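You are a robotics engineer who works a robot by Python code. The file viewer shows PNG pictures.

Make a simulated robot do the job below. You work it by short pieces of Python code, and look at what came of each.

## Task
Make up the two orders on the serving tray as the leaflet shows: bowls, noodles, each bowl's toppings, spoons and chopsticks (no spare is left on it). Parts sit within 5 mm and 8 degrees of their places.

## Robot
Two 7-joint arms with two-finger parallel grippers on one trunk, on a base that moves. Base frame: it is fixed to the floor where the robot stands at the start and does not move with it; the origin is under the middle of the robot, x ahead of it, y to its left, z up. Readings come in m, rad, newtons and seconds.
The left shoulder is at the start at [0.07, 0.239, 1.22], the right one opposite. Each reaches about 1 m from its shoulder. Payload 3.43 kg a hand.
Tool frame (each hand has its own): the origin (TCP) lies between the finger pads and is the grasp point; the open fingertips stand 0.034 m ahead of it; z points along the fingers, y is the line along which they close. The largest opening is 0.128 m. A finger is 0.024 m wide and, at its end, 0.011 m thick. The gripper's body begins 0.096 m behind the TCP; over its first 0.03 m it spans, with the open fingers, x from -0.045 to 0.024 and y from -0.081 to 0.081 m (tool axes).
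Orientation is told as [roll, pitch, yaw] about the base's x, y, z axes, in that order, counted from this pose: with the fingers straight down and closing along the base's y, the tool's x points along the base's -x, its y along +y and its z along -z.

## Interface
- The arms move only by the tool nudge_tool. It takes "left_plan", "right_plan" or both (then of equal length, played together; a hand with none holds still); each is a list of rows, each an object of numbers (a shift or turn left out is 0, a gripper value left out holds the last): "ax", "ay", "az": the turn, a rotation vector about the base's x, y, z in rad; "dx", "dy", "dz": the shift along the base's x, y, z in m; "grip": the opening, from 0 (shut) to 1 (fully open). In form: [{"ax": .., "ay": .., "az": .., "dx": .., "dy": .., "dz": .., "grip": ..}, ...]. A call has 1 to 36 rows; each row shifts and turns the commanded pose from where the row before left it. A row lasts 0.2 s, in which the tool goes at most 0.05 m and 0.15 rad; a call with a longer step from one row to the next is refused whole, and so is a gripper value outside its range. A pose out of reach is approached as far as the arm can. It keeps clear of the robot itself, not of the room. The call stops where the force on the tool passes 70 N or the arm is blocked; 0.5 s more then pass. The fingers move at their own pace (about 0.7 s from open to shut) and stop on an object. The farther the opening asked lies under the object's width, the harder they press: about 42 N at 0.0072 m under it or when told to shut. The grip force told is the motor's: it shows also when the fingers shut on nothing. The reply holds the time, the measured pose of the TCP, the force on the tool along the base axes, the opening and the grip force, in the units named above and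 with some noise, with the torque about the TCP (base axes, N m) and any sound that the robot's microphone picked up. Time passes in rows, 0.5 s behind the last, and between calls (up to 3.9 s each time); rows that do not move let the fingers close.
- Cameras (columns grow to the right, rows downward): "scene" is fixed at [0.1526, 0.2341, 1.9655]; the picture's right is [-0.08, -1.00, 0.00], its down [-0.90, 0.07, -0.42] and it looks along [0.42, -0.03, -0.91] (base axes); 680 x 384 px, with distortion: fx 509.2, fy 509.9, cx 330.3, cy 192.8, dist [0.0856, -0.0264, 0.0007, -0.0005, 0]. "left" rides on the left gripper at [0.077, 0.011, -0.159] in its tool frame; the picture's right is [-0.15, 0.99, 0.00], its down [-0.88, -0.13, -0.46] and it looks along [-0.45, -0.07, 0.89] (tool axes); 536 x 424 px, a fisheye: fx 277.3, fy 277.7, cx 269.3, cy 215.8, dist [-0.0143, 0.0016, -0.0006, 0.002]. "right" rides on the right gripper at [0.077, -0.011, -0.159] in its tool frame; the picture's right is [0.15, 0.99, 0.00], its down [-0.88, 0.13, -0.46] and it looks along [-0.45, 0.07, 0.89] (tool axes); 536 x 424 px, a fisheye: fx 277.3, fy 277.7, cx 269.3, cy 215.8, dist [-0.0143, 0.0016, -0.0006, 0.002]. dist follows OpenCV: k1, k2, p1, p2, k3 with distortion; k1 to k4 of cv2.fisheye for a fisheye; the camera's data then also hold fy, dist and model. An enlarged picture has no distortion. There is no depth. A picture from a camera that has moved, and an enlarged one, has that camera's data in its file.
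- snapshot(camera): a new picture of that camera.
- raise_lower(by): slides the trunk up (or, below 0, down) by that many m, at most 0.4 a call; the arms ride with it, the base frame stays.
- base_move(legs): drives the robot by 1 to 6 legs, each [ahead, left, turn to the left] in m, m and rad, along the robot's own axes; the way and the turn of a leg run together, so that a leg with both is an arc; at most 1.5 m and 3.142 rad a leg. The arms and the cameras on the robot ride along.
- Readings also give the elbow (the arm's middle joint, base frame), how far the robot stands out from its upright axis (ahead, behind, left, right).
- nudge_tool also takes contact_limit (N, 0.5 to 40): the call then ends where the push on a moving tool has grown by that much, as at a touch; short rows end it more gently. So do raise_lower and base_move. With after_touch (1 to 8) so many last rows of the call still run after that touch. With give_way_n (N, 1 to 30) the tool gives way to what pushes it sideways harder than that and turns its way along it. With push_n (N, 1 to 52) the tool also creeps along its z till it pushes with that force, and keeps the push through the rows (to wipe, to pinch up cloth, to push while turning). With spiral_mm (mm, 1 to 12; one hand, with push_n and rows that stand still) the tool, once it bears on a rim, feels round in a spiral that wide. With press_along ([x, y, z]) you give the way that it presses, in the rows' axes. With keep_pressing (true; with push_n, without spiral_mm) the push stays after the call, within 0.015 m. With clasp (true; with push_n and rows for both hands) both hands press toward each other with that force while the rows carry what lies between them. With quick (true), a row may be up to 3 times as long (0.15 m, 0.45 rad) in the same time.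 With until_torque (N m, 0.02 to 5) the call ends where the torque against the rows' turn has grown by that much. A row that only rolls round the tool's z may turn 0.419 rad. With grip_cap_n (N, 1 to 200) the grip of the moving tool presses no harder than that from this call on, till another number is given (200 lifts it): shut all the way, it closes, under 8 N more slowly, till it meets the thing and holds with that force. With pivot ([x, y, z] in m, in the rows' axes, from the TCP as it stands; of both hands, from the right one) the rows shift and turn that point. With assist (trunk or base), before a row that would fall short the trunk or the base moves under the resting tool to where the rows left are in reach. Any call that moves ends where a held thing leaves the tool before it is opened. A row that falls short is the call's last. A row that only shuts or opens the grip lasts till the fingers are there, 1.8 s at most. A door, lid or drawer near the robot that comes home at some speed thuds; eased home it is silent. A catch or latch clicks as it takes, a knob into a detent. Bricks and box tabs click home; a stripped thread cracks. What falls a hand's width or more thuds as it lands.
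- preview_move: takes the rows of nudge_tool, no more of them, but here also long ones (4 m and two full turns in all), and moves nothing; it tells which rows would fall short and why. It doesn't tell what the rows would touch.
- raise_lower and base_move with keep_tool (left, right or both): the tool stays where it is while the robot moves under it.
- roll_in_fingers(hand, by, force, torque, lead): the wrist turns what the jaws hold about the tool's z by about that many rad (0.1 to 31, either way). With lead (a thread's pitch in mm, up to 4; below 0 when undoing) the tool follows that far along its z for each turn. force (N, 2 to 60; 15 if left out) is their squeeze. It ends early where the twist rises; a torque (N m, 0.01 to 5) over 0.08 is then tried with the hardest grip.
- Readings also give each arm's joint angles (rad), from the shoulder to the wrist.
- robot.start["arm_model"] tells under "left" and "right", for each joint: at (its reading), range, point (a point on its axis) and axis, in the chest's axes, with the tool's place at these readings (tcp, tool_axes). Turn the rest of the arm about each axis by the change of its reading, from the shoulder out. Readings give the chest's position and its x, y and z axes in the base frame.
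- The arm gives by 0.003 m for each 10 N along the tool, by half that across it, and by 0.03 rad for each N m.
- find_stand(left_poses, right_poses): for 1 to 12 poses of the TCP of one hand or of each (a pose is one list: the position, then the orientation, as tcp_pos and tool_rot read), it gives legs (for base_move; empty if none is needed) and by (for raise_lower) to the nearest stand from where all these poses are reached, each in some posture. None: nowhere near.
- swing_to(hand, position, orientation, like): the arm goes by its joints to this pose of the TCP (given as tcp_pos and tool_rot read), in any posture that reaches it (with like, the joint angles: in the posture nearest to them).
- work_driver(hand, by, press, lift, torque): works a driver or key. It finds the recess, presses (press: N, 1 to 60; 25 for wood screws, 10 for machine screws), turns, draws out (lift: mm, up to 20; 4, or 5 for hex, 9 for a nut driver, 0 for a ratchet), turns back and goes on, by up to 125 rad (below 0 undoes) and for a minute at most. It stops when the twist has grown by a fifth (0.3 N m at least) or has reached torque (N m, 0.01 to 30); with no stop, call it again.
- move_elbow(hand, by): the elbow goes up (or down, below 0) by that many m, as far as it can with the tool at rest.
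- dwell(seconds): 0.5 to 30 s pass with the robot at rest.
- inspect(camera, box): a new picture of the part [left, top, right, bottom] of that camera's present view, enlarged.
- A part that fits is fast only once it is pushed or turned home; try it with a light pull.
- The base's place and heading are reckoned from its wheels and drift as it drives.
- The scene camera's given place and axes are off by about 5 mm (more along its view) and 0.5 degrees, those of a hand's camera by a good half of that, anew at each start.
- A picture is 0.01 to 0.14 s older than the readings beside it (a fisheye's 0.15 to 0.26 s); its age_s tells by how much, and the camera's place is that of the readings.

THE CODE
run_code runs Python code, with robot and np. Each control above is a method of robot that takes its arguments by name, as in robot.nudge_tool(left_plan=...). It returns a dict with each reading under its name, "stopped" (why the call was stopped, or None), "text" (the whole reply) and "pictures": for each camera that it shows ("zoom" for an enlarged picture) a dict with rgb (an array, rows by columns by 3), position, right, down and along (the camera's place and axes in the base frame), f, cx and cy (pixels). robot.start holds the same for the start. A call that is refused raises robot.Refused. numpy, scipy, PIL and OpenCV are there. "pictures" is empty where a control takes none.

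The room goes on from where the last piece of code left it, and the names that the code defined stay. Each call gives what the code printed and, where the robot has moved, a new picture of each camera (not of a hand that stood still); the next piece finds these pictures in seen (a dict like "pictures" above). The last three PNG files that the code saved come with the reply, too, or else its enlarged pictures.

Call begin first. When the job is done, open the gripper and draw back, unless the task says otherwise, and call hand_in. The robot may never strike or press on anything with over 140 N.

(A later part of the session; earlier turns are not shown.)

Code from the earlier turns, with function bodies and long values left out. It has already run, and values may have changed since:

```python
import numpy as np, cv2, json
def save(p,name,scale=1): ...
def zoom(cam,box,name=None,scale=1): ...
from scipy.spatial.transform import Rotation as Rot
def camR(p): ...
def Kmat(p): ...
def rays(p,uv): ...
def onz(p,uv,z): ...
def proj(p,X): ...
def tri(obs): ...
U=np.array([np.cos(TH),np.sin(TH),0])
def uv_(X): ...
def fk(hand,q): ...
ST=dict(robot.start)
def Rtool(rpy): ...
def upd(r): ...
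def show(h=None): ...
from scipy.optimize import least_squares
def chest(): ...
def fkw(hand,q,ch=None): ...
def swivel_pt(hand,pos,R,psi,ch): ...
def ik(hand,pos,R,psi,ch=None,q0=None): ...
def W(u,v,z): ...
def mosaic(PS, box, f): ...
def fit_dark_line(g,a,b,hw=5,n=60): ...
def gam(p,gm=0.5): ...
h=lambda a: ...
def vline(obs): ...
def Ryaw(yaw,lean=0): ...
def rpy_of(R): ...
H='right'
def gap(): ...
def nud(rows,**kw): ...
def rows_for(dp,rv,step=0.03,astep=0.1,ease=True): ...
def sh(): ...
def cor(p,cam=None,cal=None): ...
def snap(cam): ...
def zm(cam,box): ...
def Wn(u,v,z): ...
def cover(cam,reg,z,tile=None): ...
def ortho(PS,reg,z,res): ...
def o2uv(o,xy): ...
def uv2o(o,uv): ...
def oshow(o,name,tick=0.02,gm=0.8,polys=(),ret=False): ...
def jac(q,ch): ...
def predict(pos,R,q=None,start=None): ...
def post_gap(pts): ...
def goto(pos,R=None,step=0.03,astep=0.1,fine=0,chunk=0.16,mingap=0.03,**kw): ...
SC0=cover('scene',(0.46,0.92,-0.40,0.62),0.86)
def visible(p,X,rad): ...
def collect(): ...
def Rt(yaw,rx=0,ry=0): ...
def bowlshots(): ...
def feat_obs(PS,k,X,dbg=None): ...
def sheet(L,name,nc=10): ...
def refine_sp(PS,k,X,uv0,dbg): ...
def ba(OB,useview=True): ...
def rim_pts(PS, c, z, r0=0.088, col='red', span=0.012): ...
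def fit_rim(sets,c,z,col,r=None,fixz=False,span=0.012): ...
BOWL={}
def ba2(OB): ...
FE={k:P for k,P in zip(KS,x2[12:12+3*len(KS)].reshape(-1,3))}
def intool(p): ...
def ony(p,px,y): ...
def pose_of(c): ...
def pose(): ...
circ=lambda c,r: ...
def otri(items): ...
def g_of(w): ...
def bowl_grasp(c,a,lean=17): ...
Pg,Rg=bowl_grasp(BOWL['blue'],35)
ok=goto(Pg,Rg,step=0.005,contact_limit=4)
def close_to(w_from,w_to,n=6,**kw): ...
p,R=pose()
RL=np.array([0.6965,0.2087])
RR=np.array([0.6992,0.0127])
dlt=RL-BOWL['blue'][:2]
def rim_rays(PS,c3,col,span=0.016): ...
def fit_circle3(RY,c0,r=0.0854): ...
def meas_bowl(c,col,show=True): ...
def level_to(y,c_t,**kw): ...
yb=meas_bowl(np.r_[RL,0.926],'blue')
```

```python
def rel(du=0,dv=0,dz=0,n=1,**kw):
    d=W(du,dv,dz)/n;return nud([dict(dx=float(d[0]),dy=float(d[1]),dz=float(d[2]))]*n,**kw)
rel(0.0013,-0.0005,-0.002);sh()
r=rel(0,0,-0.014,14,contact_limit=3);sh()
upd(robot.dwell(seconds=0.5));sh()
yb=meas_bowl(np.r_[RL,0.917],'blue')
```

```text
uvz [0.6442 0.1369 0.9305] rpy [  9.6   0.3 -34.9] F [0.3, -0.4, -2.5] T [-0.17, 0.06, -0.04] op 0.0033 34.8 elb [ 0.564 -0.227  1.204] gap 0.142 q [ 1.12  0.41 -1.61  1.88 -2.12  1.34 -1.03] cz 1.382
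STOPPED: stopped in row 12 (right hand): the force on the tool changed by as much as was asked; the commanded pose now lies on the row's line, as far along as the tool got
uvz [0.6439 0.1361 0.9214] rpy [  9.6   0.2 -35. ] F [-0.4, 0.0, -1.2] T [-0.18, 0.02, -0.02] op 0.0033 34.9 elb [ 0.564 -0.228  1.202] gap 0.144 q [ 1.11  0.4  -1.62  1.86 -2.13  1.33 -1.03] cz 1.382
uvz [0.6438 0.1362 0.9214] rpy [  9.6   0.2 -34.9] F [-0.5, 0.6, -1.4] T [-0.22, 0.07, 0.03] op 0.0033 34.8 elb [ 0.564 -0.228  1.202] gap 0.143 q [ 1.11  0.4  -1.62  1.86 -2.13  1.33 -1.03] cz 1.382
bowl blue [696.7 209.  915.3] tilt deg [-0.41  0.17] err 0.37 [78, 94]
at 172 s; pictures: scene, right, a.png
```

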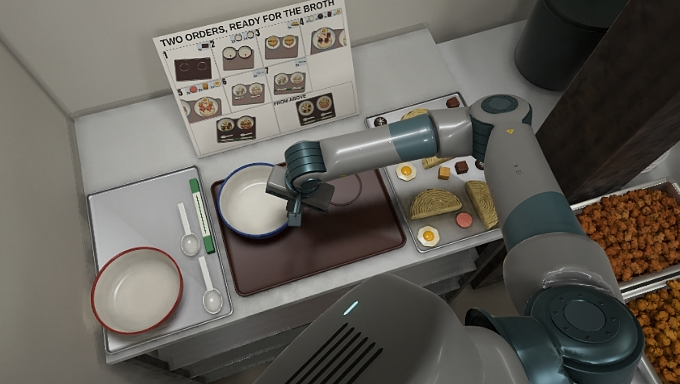

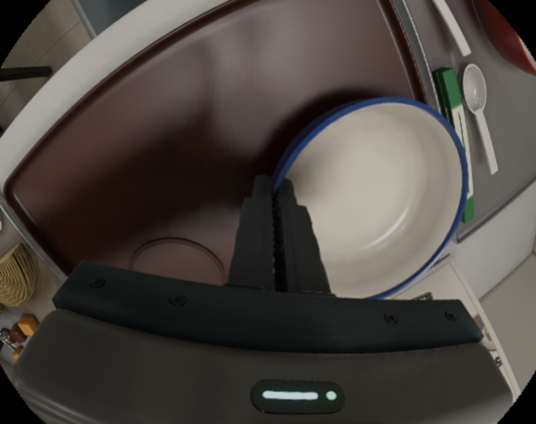

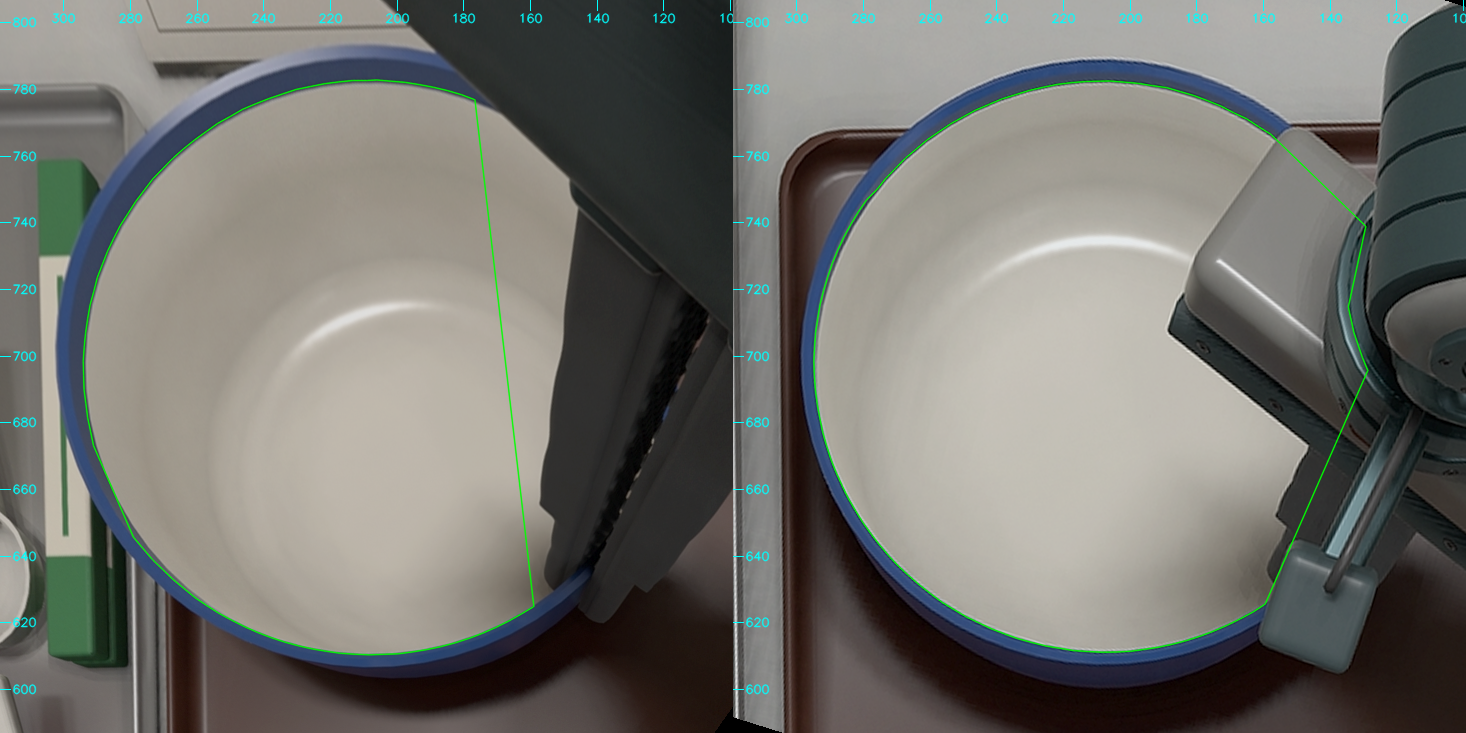

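```python
nud([dict(grip=g_of(w)) for w in (0.002,0.004,0.007,0.012,0.02,0.026)]+[{}]);sh()
p,R=pose();goto(p-R[:,2]*0.06,step=0.012);sh()
def bowl_grasp(c,a,lean=9.2):
    n=np.array([-np.sin(np.radians(a)),-np.cos(np.radians(a))]);R=Ryaw(-a,lean)
    return W(c[0]+n[0]*0.0897,c[1]+n[1]*0.0897,0.9228),R
Pg,Rg=bowl_grasp(BOWL['red'],0)
goto(W(0.60,0.25,1.0),Ryaw(-15,9));sh()
goto(Pg-Rg[:,2]*0.07,Rg,fine=1);sh()
yr=meas_bowl(np.r_[BOWL['red'][:2],0.9168],'red')
goto(Pg-Rg[:,2]*0.04,Rg,fine=2);sh()
```

```text
uvz [0.6448 0.1372 0.9235] rpy [  9.7  -0.1 -34.9] F [0.0, -0.2, 0.6] T [-0.01, 0.02, 0.03] op 0.0264 0.1 elb [ 0.564 -0.228  1.202] gap 0.143 q [ 1.11  0.4  -1.62  1.87 -2.14  1.34 -1.02] cz 1.382
uvz [0.6384 0.1274 0.9799] rpy [  9.6  -0.1 -35. ] F [0.2, -0.4, 0.1] T [-0.02, 0.01, 0.01] op 0.0264 0.0 elb [ 0.572 -0.241  1.23 ] gap 0.131 q [ 1.18  0.44 -1.57  1.98 -2.05  1.42 -0.99] cz 1.382
uvz [0.6001 0.2521 1.001 ] rpy [  9.   0. -15.] F [0.0, 0.5, 0.0] T [0.01, 0.01, -0.03] op 0.0264 0.0 elb [ 0.603 -0.124  1.242] gap 0.248 q [ 1.23  0.16 -1.6   1.87 -1.98  1.44 -1.17] cz 1.384
uvz [0.5704 0.3915 0.991 ] rpy [9.1 0.  0. ] F [-0.3, 0.1, -0.3] T [-0.02, 0.0, -0.03] op 0.0264 0.0 elb [0.592 0.015 1.242] gap 0.355 q [ 1.23 -0.17 -1.64  1.55 -1.93  1.4  -1.41] cz 1.383
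bowl red [648.7 484.9 917. ] tilt deg [0.12 0.66] err 0.25 [82, 68]
uvz [0.5725 0.395  0.9625] rpy [ 9.5  0.  -0.1] F [0.4, -0.5, 0.5] T [0.01, -0.03, 0.04] op 0.0264 0.1 elb [0.588 0.019 1.226] gap 0.357 q [ 1.19 -0.17 -1.67  1.51 -1.97  1.35 -1.43] cz 1.383
at 181 s; pictures: scene, right, a.png
```

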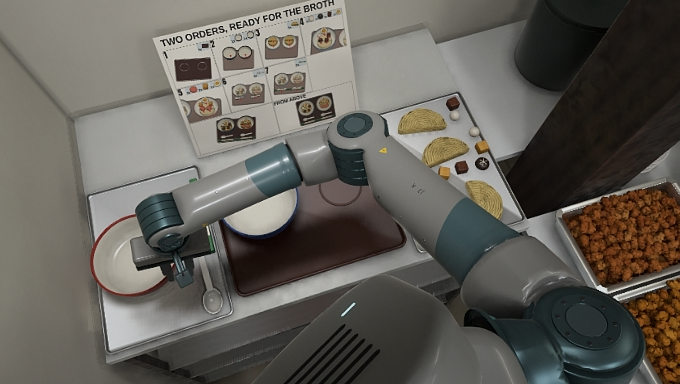

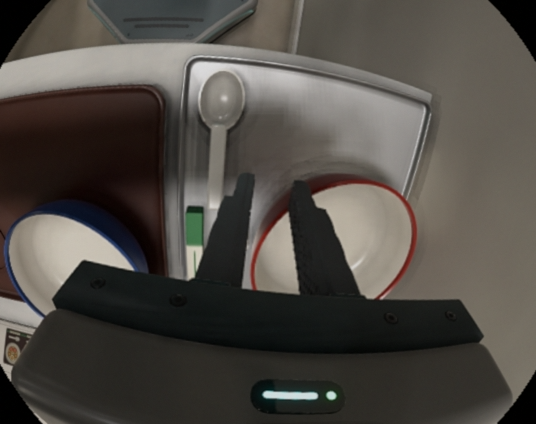

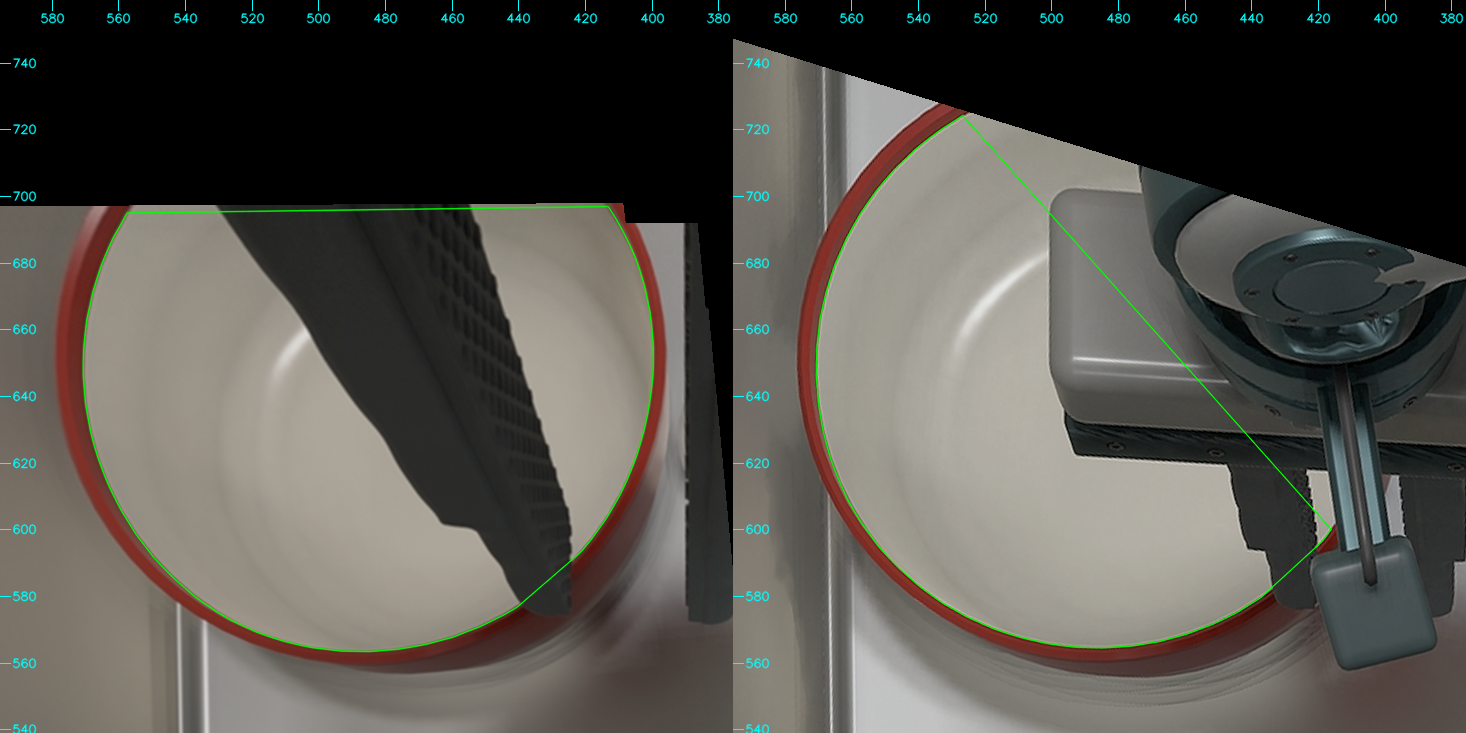

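```python
goto(W(0.60,0.36,1.02),Ryaw(0,9));nud([dict(grip=1)]);sh()
goto(W(0.68,0.36,1.02),Ryaw(0,9));sh()
yr=meas_bowl(np.r_[0.6487,0.4849,0.9168],'red')
p=zm('scene',[70,150,420,340]);save(p,'b.png',2)
print(ST['robot x, y, heading']);show('left')
```

```text
uvz [0.5985 0.3595 1.0201] rpy [ 8.6 -0.3  0.5] F [0.6, 0.1, 0.5] T [0.02, 0.01, -0.02] op 0.1276 0.0 elb [ 0.605 -0.015  1.258] gap 0.337 q [ 1.28 -0.09 -1.6   1.6  -1.88  1.43 -1.46] cz 1.383
uvz [0.6815 0.3605 1.0198] rpy [ 9.2  0.  -0.3] F [0.2, 0.0, 0.4] T [-0.01, 0.01, 0.0] op 0.1276 0.1 elb [ 0.611 -0.007  1.27 ] gap 0.340 q [ 1.3  -0.11 -1.56  1.35 -1.82  1.39 -1.69] cz 1.383
bowl red [650.3 485.  916.6] tilt deg [-0.77  0.36] err 0.48 [110, 120]
[0.0966, 0.1793, 0.213]
left tcp [0.0792 0.4653 0.522 ] uv [0.1765 0.4377] rot [-0.238 -0.113  1.015] F [-0.9, -0.1, 0.4] op 0.013 0.1 elbow uv [-0.0508  0.4554  1.0423] q [-0.721, 0.143, -0.037, 1.344, -2.775, 0.377, -2.541] stop None
at 185 s; pictures: scene, right, a.png, b.png
```

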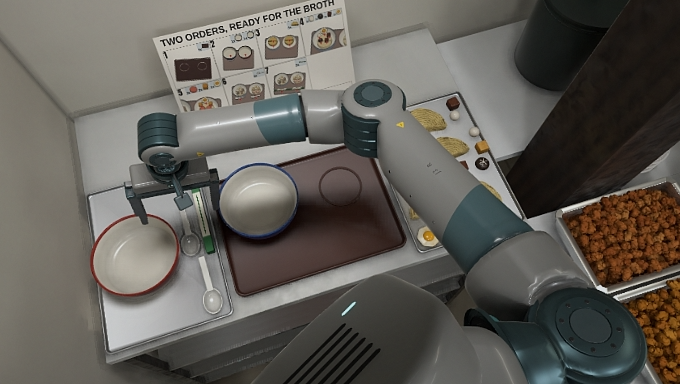

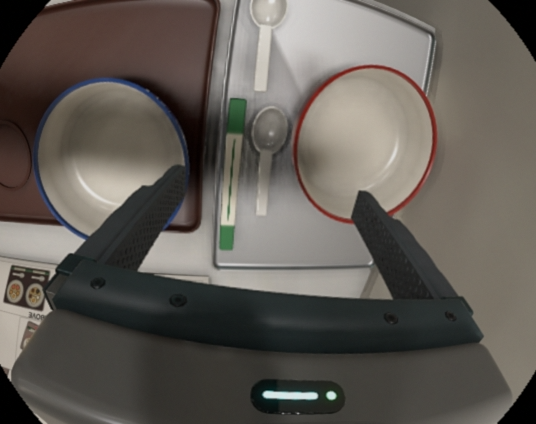

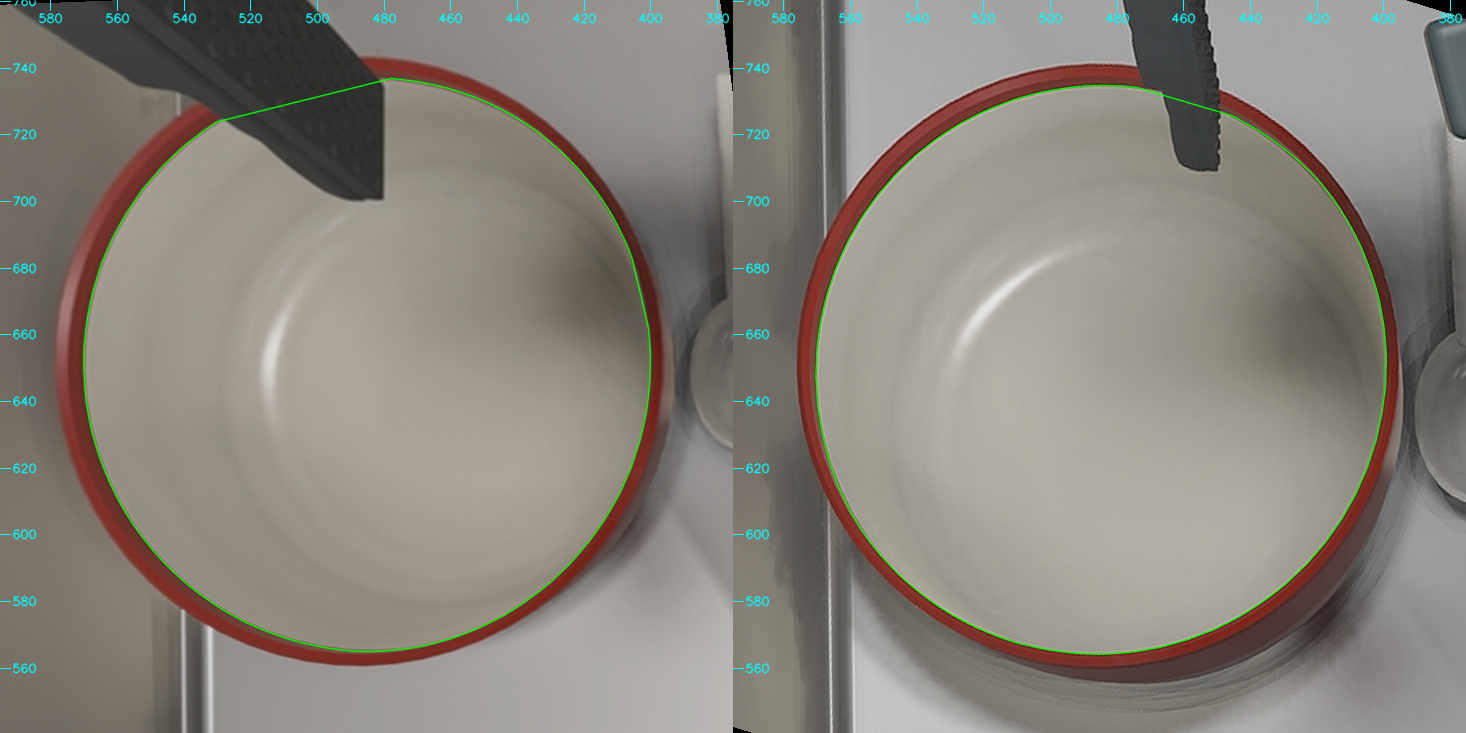

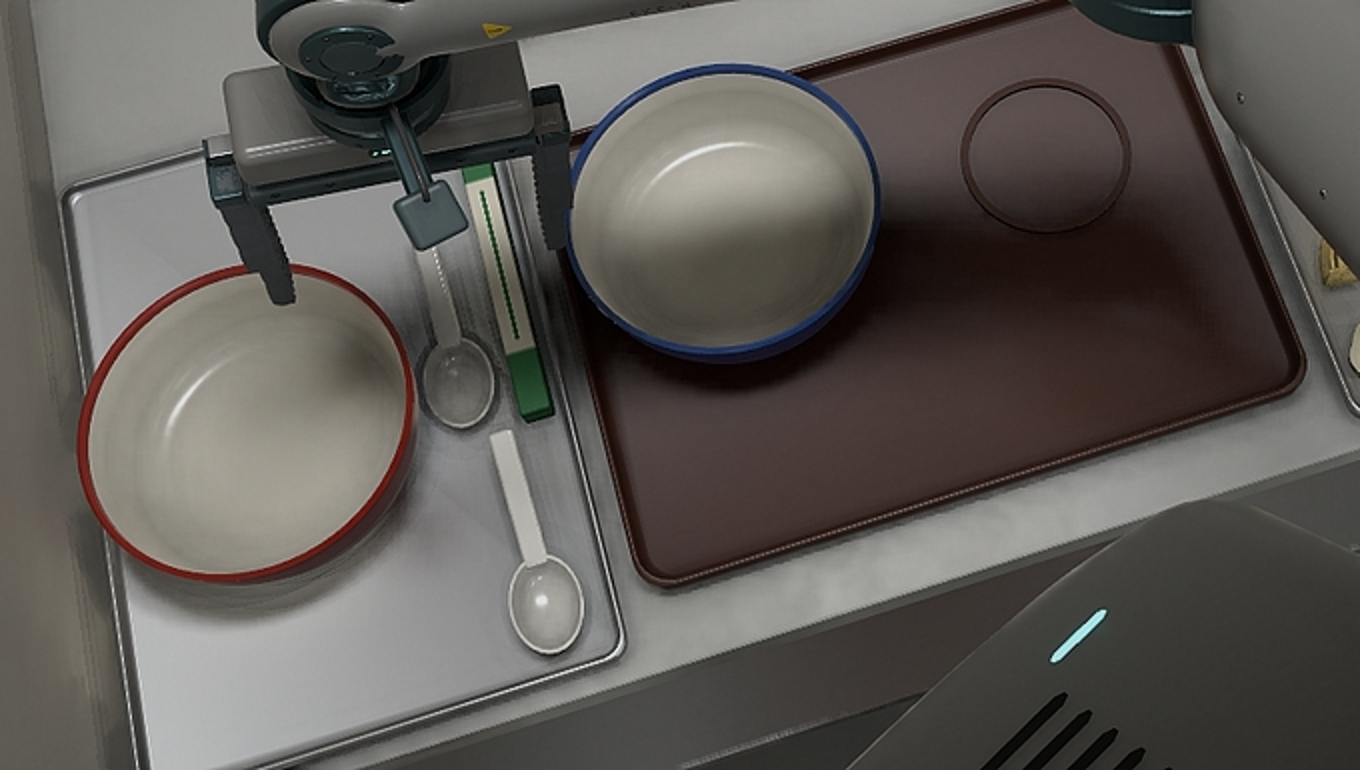

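```python
BOWL['red']=np.r_[0.6497,0.4850,0.9168,0.0854]
Pg,Rg=bowl_grasp(BOWL['red'],35)
nud([dict(grip=g_of(0.026))])
goto(Pg-Rg[:,2]*0.075,Rg);goto(Pg-Rg[:,2]*0.045,Rg,fine=2);sh()
yr=meas_bowl(BOWL['red'][:3],'red')
if np.linalg.norm(yr[:2]-BOWL['red'][:2])<0.003:
    ok=goto(Pg,Rg,step=0.005,contact_limit=4);sh()
    if ok:
        close_to(0.026,0.008,3);nud([dict(grip=0.0),{},{}]);sh()
```

```text
uvz [0.5954 0.405  0.9671] rpy [  9.2   0.2 -34.9] F [0.0, 0.3, -0.6] T [0.0, 0.03, 0.02] op 0.0264 0.0 elb [0.583 0.033 1.218] gap 0.367 q [ 1.17 -0.21 -1.63  1.46 -2.07  1.43 -0.84] cz 1.382
bowl red [649.  484.9 917.4] tilt deg [0.44 0.76] err 0.16 [105, 74]
uvz [0.5987 0.4102 0.9223] rpy [  9.3   0.2 -34.8] F [0.8, -0.7, 0.7] T [0.02, 0.02, 0.01] op 0.0264 0.0 elb [0.566 0.044 1.199] gap 0.372 q [ 1.12 -0.23 -1.68  1.36 -2.1   1.35 -0.89] cz 1.382
uvz [0.5993 0.4119 0.9219] rpy [  9.   -0.1 -35. ] F [-0.9, -0.3, 1.4] T [-0.04, -0.03, 0.05] op 0.0036 42.2 elb [0.566 0.045 1.198] gap 0.373 q [ 1.12 -0.24 -1.68  1.35 -2.1   1.36 -0.88] cz 1.382
at 196 s; pictures: scene, right, a.png
```

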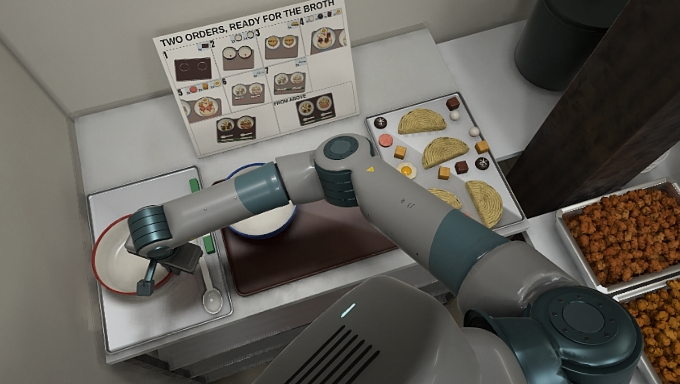

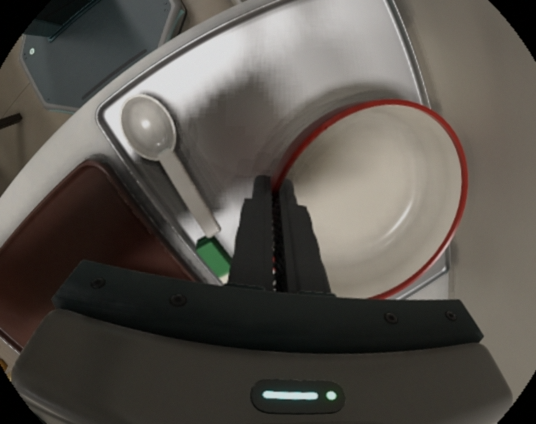

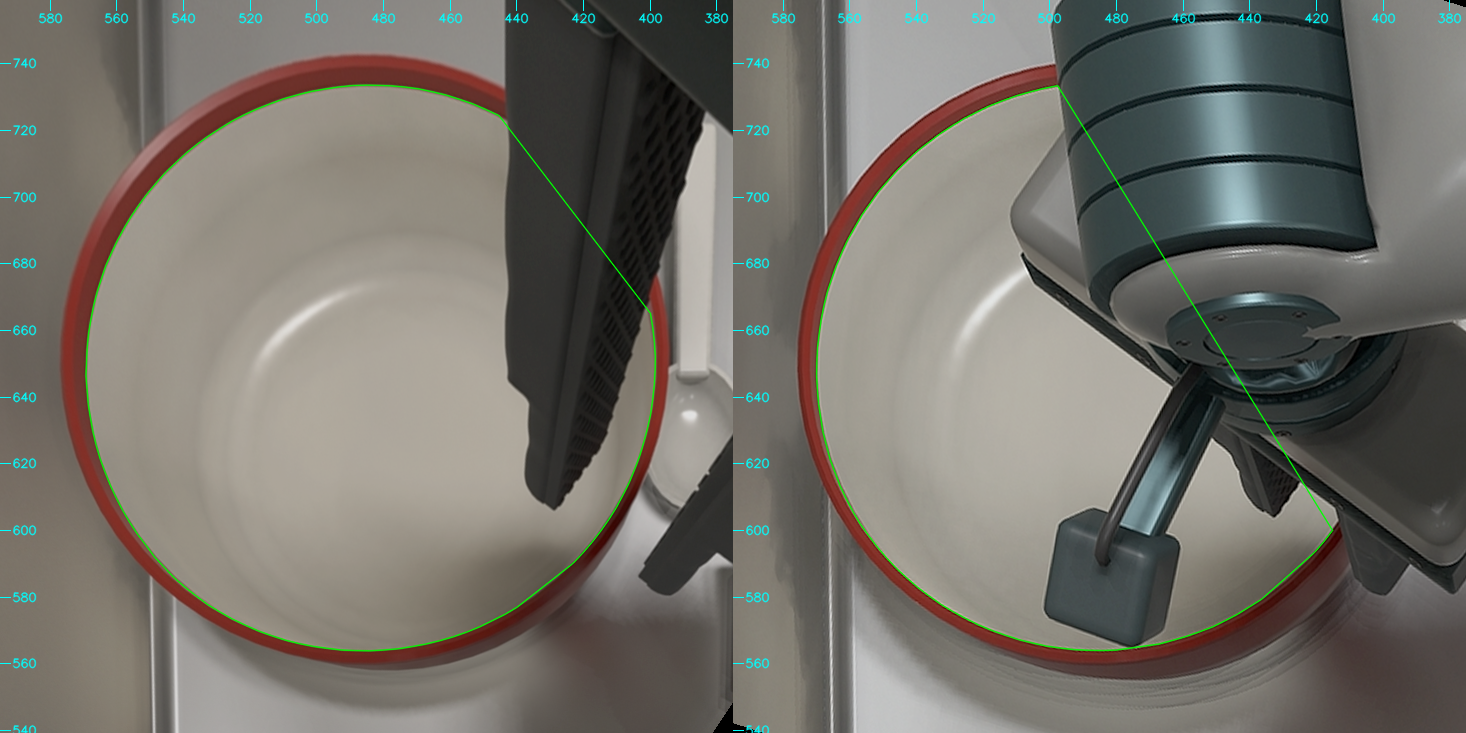

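```python
p,R=pose();goto(p+np.array([0,0,0.02]),step=0.005);sh()
goto(Pg+np.array([0,0,0.09]),step=0.015);sh()
dlt=RR-BOWL['red'][:2]
goto(Pg+W(dlt[0],dlt[1]*0.6,0.09),step=0.02);sh()
upd(robot.move_elbow(hand=H,by=-0.12));sh()
print(predict(Pg+W(dlt[0],dlt[1],0.09),Rg))
goto(Pg+W(dlt[0],dlt[1],0.09),step=0.02,chunk=0.07);sh()
goto(Pg+W(dlt[0],dlt[1],0.035),step=0.012,fine=1);sh()
yr=meas_bowl(np.r_[RR,0.952],'red')
```

```text
uvz [0.5992 0.4122 0.9422] rpy [  8.9  -0.3 -35. ] F [0.3, 0.6, -2.2] T [-0.17, 0.08, 0.04] op 0.0036 42.0 elb [0.572 0.045 1.21 ] gap 0.373 q [ 1.14 -0.24 -1.67  1.39 -2.09  1.39 -0.87] cz 1.382
uvz [0.5965 0.413  1.0137] rpy [  9.   -0.3 -35. ] F [-0.1, 0.5, -2.1] T [-0.14, 0.06, 0.01] op 0.0036 42.7 elb [0.586 0.045 1.244] gap 0.369 q [ 1.23 -0.23 -1.58  1.48 -2.02  1.49 -0.83] cz 1.385
uvz [0.6478 0.1255 1.0113] rpy [  9.   -0.3 -35. ] F [-0.4, 0.6, -1.6] T [-0.18, 0.07, -0.02] op 0.0036 41.9 elb [ 0.58  -0.237  1.256] gap 0.131 q [ 1.24  0.44 -1.56  1.98 -1.98  1.44 -0.99] cz 1.384
uvz [0.648  0.1256 1.0112] rpy [  8.9  -0.4 -35.1] F [-0.4, 0.6, -1.9] T [-0.19, 0.07, 0.01] op 0.0036 42.3 elb [ 0.535 -0.213  1.142] gap 0.158 q [ 0.91  0.36 -1.13  1.98 -2.17  1.79 -1.18] cz 1.383
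{'q': array([ 0.831 ,  0.7906, -0.9955,  2.0964, -2.0291,  1.6511, -1.4348]), 'gap': np.float64(0.015912801191609163), 'gap_end': np.float64(0.015912801191609163), 'elb': array([ 0.4466, -0.3727,  1.1812]), 'err': np.float64(1.6287858927694066e-11)}
uvz [ 0.6487 -0.0608  1.0123] rpy [  9.1  -0.2 -35.1] F [-0.3, -0.6, -2.5] T [-0.17, 0.08, -0.01] op 0.0036 41.7 elb [ 0.443 -0.358  1.156] gap 0.031 q [ 0.76  0.74 -0.89  2.09 -2.07  1.73 -1.47] cz 1.382
uvz [ 0.6461 -0.0611  0.9569] rpy [  9.   -0.2 -35.1] F [0.2, 0.5, -2.3] T [-0.18, 0.07, 0.02] op 0.0036 41.4 elb [ 0.425 -0.354  1.141] gap 0.042 q [ 0.68  0.74 -0.93  2.03 -2.16  1.63 -1.52] cz 1.382
bowl red [703.6   9.7 947.8] tilt deg [0.58 0.13] err 0.38 [84, 94]
at 214 s; pictures: scene, right, a.png
```

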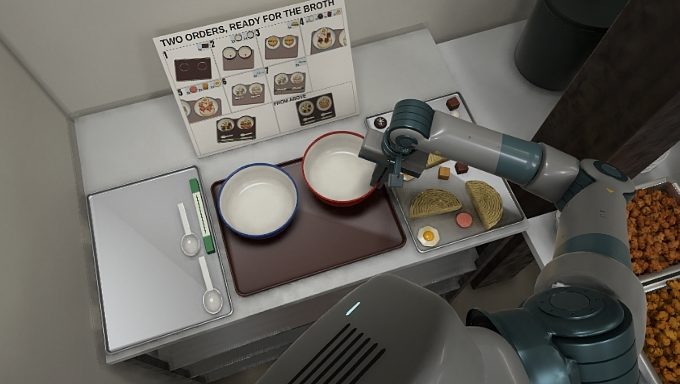

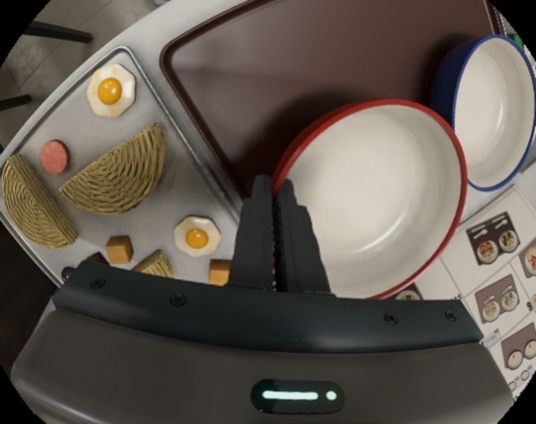

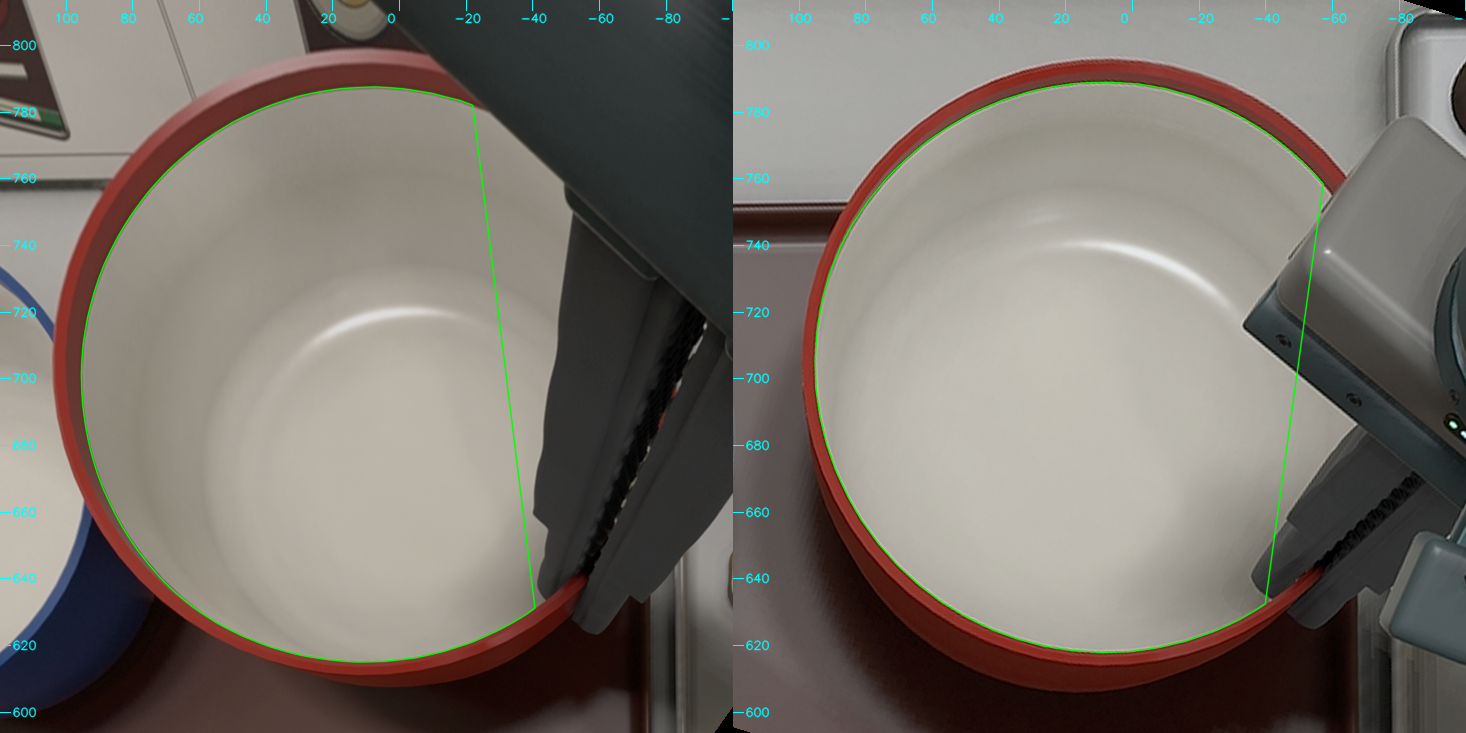

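```python
def check_feats(keys,cams=('right','scene')):
    for k in keys:
        u,v,z=uv_(FE[k]);s=k
        for cam in cams:
            try:
                PS=cover(cam,(u-.03,u+.03,v-.03,v+.03),z,tile=(100,100) if cam=='right' else (100,56))
                _,_,uv=feat_obs(PS,k,FE[k]);s+='  %s %s'%(cam,((uv-[u,v])*1000).round(1))
            except Exception as e: s+='  %s -'%cam
        print(s)
check_feats(['y1','y2','ham2','oc2'])
yb=meas_bowl(np.r_[RL,0.9153],'blue')
print(ST['robot x, y, heading'],ST['chest position'],ST['chest axes'])
```

```text
y1  right [-1.8 -0.8]  scene -
y2  right [-1.2 -0.2]  scene [ 0.1 -0.1]
ham2  right [-1.5 -0.4]  scene [ 0.2 -0.4]
oc2  right [-2.2 -0.3]  scene [-0.2  0.2]
bowl blue [696.3 206.9 914.2] tilt deg [0.34 0.51] err 0.55 [107, 126]
[0.0966, 0.1793, 0.213] [0.0976, 0.1789, 1.3822] [[0.9779, 0.2089, -0.0014], [-0.2089, 0.9779, 0.0005], [0.0014, -0.0002, 1.0]]
at 214 s; pictures: a.png
```

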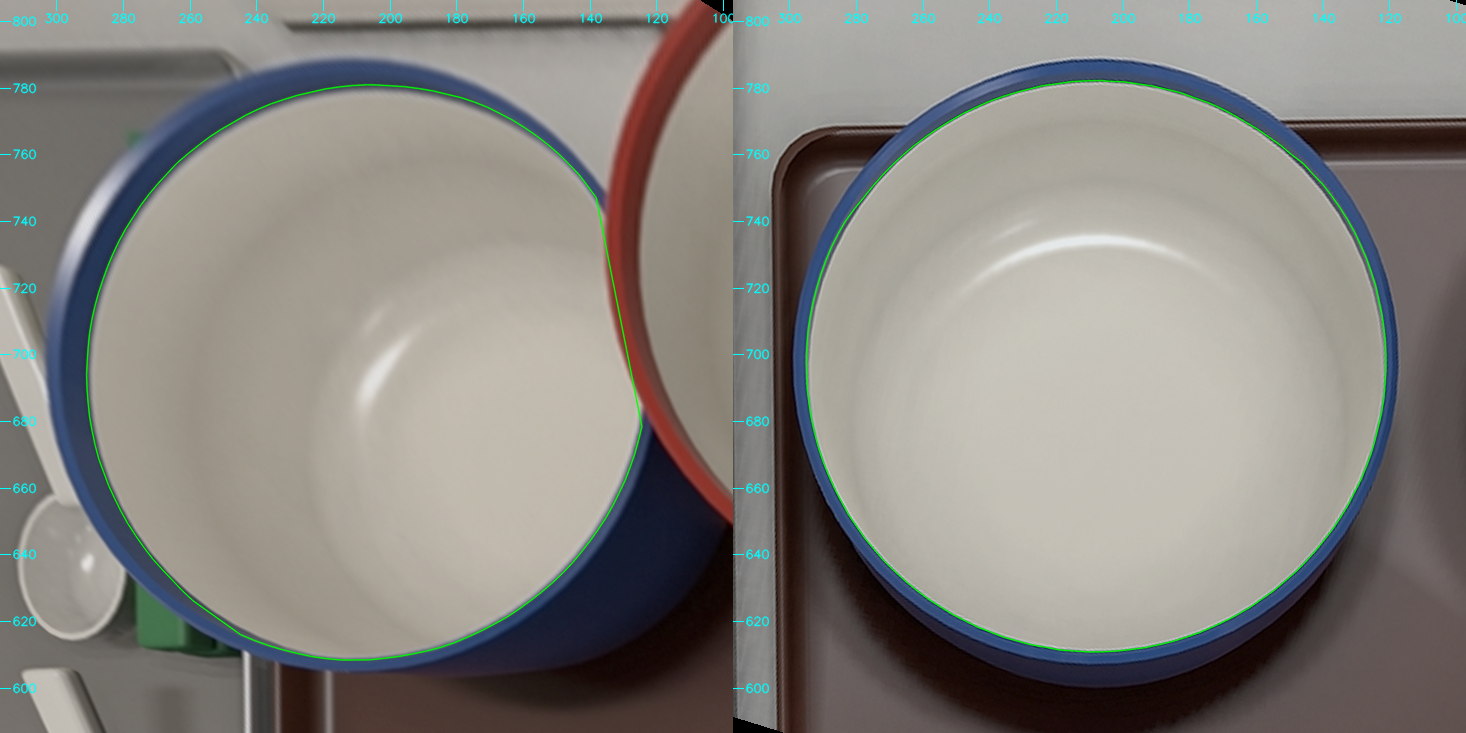

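```python
def scene_bowl(c,z,col):
    PS=cover('scene',(c[0]-.1,c[0]+.1,c[1]-.1,c[1]+.1),z,tile=(150,85))
    for it in range(2):
        O,D,o,uv=rim_rays(PS,np.r_[c[:2],z],col,0.012)
        s=least_squares(lambda y:np.hypot(uv[:,0]-y[0],uv[:,1]-y[1])-y[2],[c[0],c[1],0.0855],loss='cauchy',f_scale=0.0004,x_scale=0.001);c=s.x
    print(col,'scene',(c*1000).round(1),len(uv));return c
cb=scene_bowl(RL,0.9153,'blue')
rel(-0.002,0.001,-0.028,6);sh()
zc=pose()[0][2]-0.0061
cr=scene_bowl(RR,zc,'red')
d=RR+[0.0005,0]-cr[:2];print(d)
rel(d[0],d[1],-0.001);sh()
cr=scene_bowl(RR,pose()[0][2]-0.0061,'red')
```

```text
blue scene [696.1 208.2  86. ] 126
uvz [ 0.6452 -0.0588  0.93  ] rpy [  9.   -0.2 -35.1] F [0.1, 0.3, -2.9] T [-0.19, 0.06, -0.01] op 0.0036 42.1 elb [ 0.416 -0.354  1.129] gap 0.049 q [ 0.65  0.74 -0.96  2.   -2.2   1.58 -1.54] cz 1.382
red scene [699.3  10.5  85.3] 94
[0.0004 0.0022]
uvz [ 0.6459 -0.0559  0.9273] rpy [  9.   -0.2 -35. ] F [0.4, 0.3, -0.9] T [-0.16, 0.06, -0.02] op 0.0036 41.9 elb [ 0.419 -0.352  1.124] gap 0.050 q [ 0.65  0.73 -0.96  1.99 -2.2   1.58 -1.54] cz 1.382
red scene [700.8  12.3  85.5] 94
at 216 s; pictures: scene, right, 530_zoom.png, 534_zoom.png, 535_zoom.png
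```

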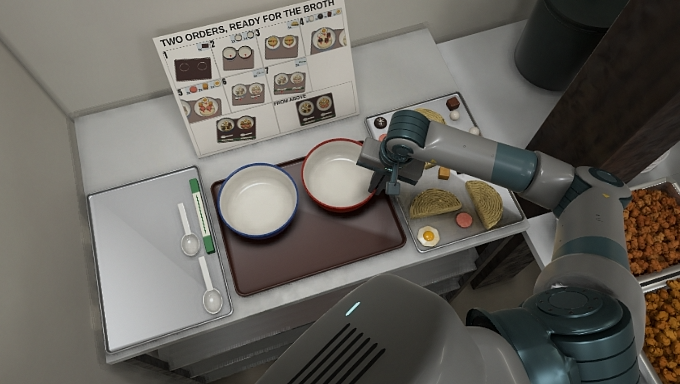

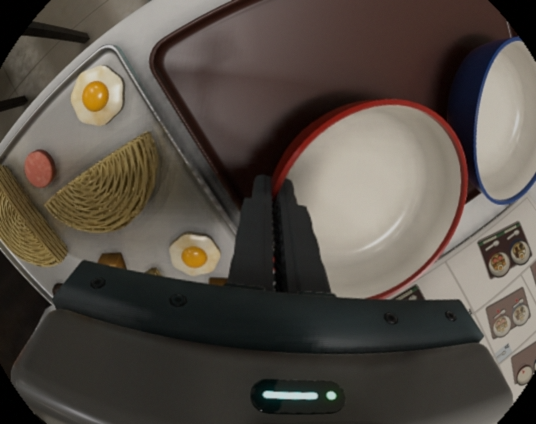

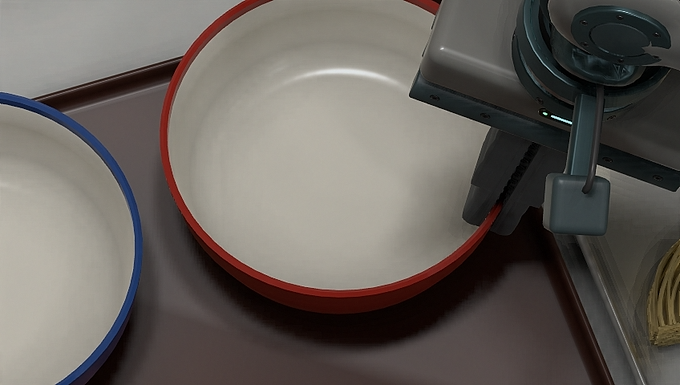

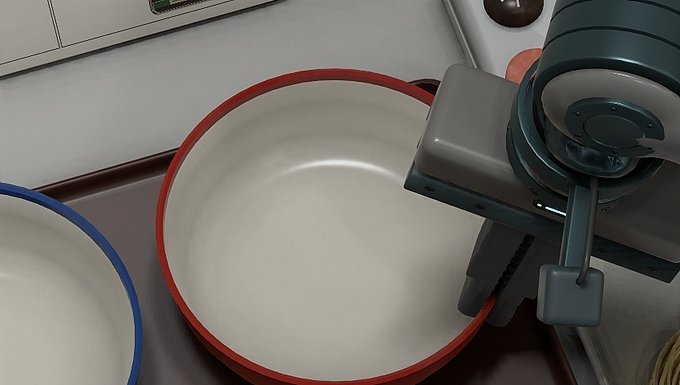

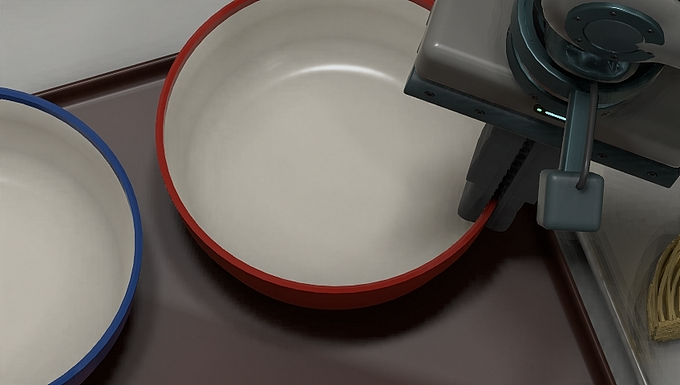

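```python
rel(-0.001,0.0003,0)
r=rel(0,0,-0.011,11,contact_limit=3);sh()
yr=meas_bowl(np.r_[RR,0.9155],'red')
cr=scene_bowl(RR,0.9153,'red')
if pose()[0][2]<0.9235:
    nud([dict(grip=g_of(w)) for w in (0.002,0.004,0.007,0.012,0.02,0.026)]+[{}]);sh()
    p,R=pose();goto(p-R[:,2]*0.06,step=0.012);sh()
    nud([dict(grip=1)])
    goto(W(0.68,-0.03,0.99),Rt(0));sh()
    yr=meas_bowl(np.r_[RR,0.9155],'red')
```

```text
STOPPED: stopped in row 9 (right hand): the force on the tool changed by as much as was asked; the commanded pose now lies on the row's line, as far along as the tool got
uvz [ 0.6455 -0.0574  0.9216] rpy [  9.1  -0.2 -35. ] F [-0.1, 0.4, -1.3] T [-0.14, 0.03, 0.02] op 0.0036 41.9 elb [ 0.415 -0.353  1.124] gap 0.052 q [ 0.64  0.73 -0.96  1.99 -2.21  1.56 -1.54] cz 1.382
bowl red [700.3  12.8 914.5] tilt deg [0.29 0.08] err 0.36 [84, 94]
red scene [700.1  12.6  85.6] 93
uvz [ 0.6461 -0.0575  0.922 ] rpy [  8.8  -0.  -35.1] F [-0.4, -0.4, -0.1] T [0.01, 0.0, 0.0] op 0.026 0.0 elb [ 0.417 -0.352  1.126] gap 0.051 q [ 0.65  0.73 -0.96  1.98 -2.21  1.57 -1.54] cz 1.382
uvz [ 0.6405 -0.0648  0.9818] rpy [  8.9  -0.1 -35. ] F [0.9, 0.5, -0.2] T [-0.01, 0.01, 0.01] op 0.026 0.1 elb [ 0.417 -0.348  1.119] gap 0.055 q [ 0.62  0.71 -0.78  2.08 -2.16  1.75 -1.55] cz 1.384
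uvz [ 0.6802 -0.0292  0.9912] rpy [ 0.2  0.3 -0.3] F [-0.2, 0.0, -0.8] T [-0.01, 0.01, 0.0] op 0.1276 0.1 elb [ 0.504 -0.318  1.182] gap 0.056 q [ 0.94  0.62 -1.13  1.89 -2.03  1.76 -2.03] cz 1.382
bowl red [698.1  11.9 918.6] tilt deg [0.19 1.05] err 0.27 [116, 103]
at 227 s; pictures: scene, right, a.png
```

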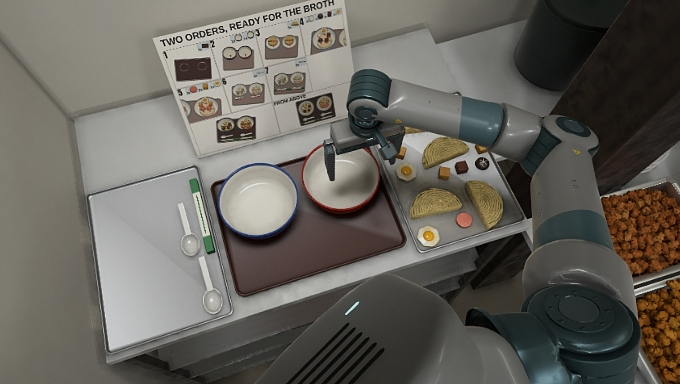

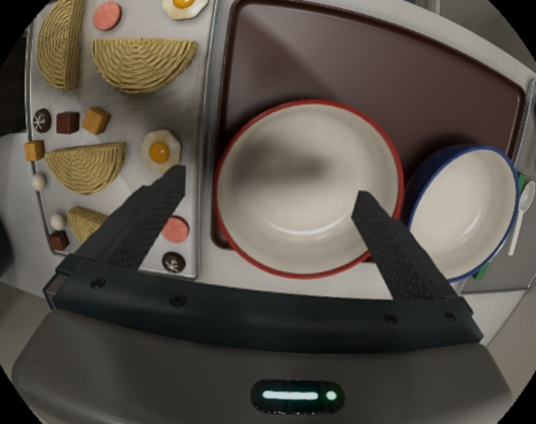

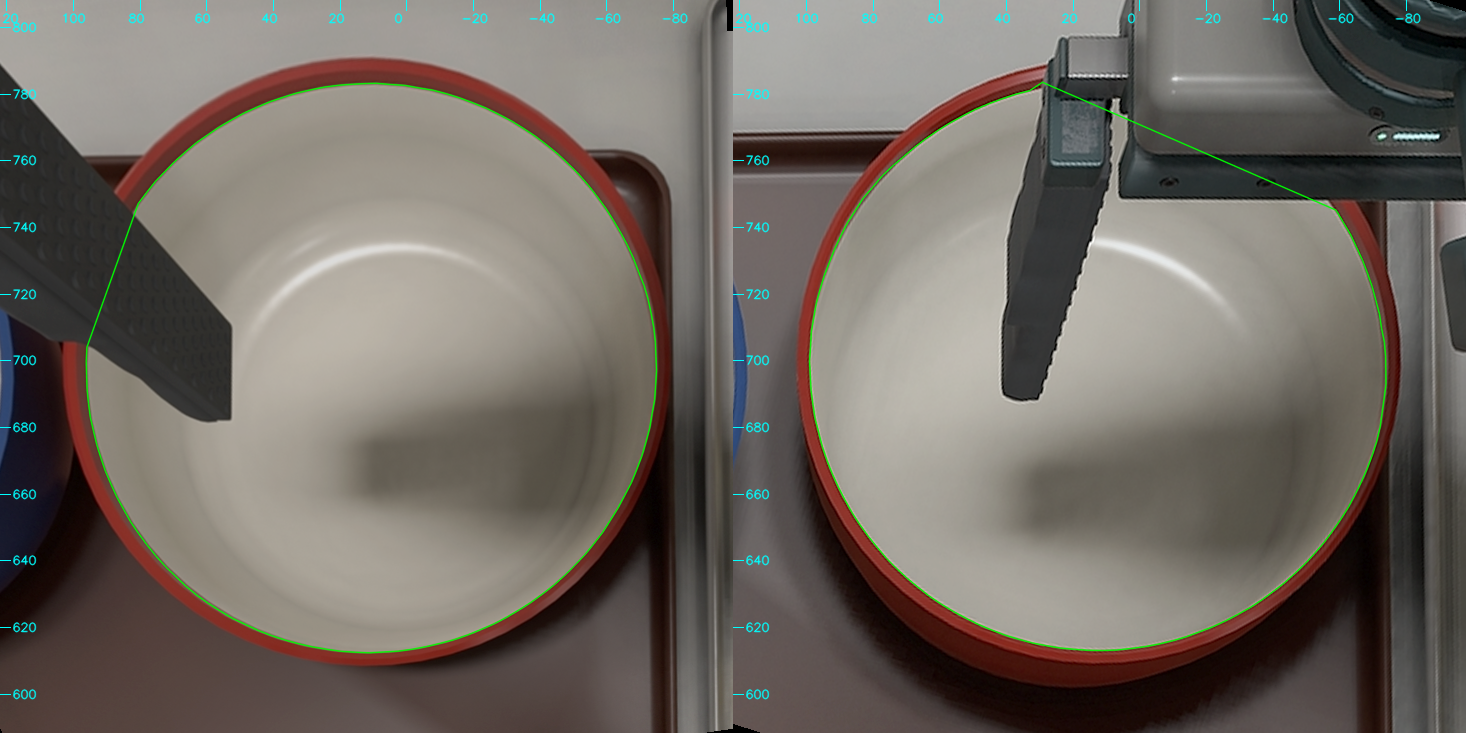

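```python
upd(robot.move_elbow(hand=H,by=-0.06))
goto(W(0.72,-0.12,0.97),Rt(-60));sh()
goto(W(0.72,-0.27,0.95),Rt(-79));sh()
regN=(0.66,0.78,-0.335,-0.175)
NA=cover('right',regN,0.877)
oA=ortho(NA,regN,0.877,0.00012);oshow(oA,'a',0.01)
oB=ortho(SC0,regN,0.877,0.00012);oshow(oB,'b',0.01)
```

```text
uvz [ 0.7192 -0.121   0.9689] rpy [ -0.5  -0.1 -59.5] F [0.2, 0.1, 0.7] T [0.0, 0.06, 0.01] op 0.1276 0.0 elb [ 0.47  -0.337  1.161] gap 0.036 q [ 0.82  0.69 -0.92  1.73 -2.11  1.76 -1.3 ] cz 1.382
uvz [ 0.7201 -0.2689  0.948 ] rpy [ -0.    0.1 -79.3] F [-0.5, -0.4, -0.2] T [0.0, -0.02, 0.02] op 0.1276 0.1 elb [ 0.402 -0.369  1.128] gap 0.036 q [ 0.58  0.75 -0.5   1.6  -2.24  1.8  -1.38] cz 1.383
at 239 s; pictures: scene, right, a.png, b.png
```

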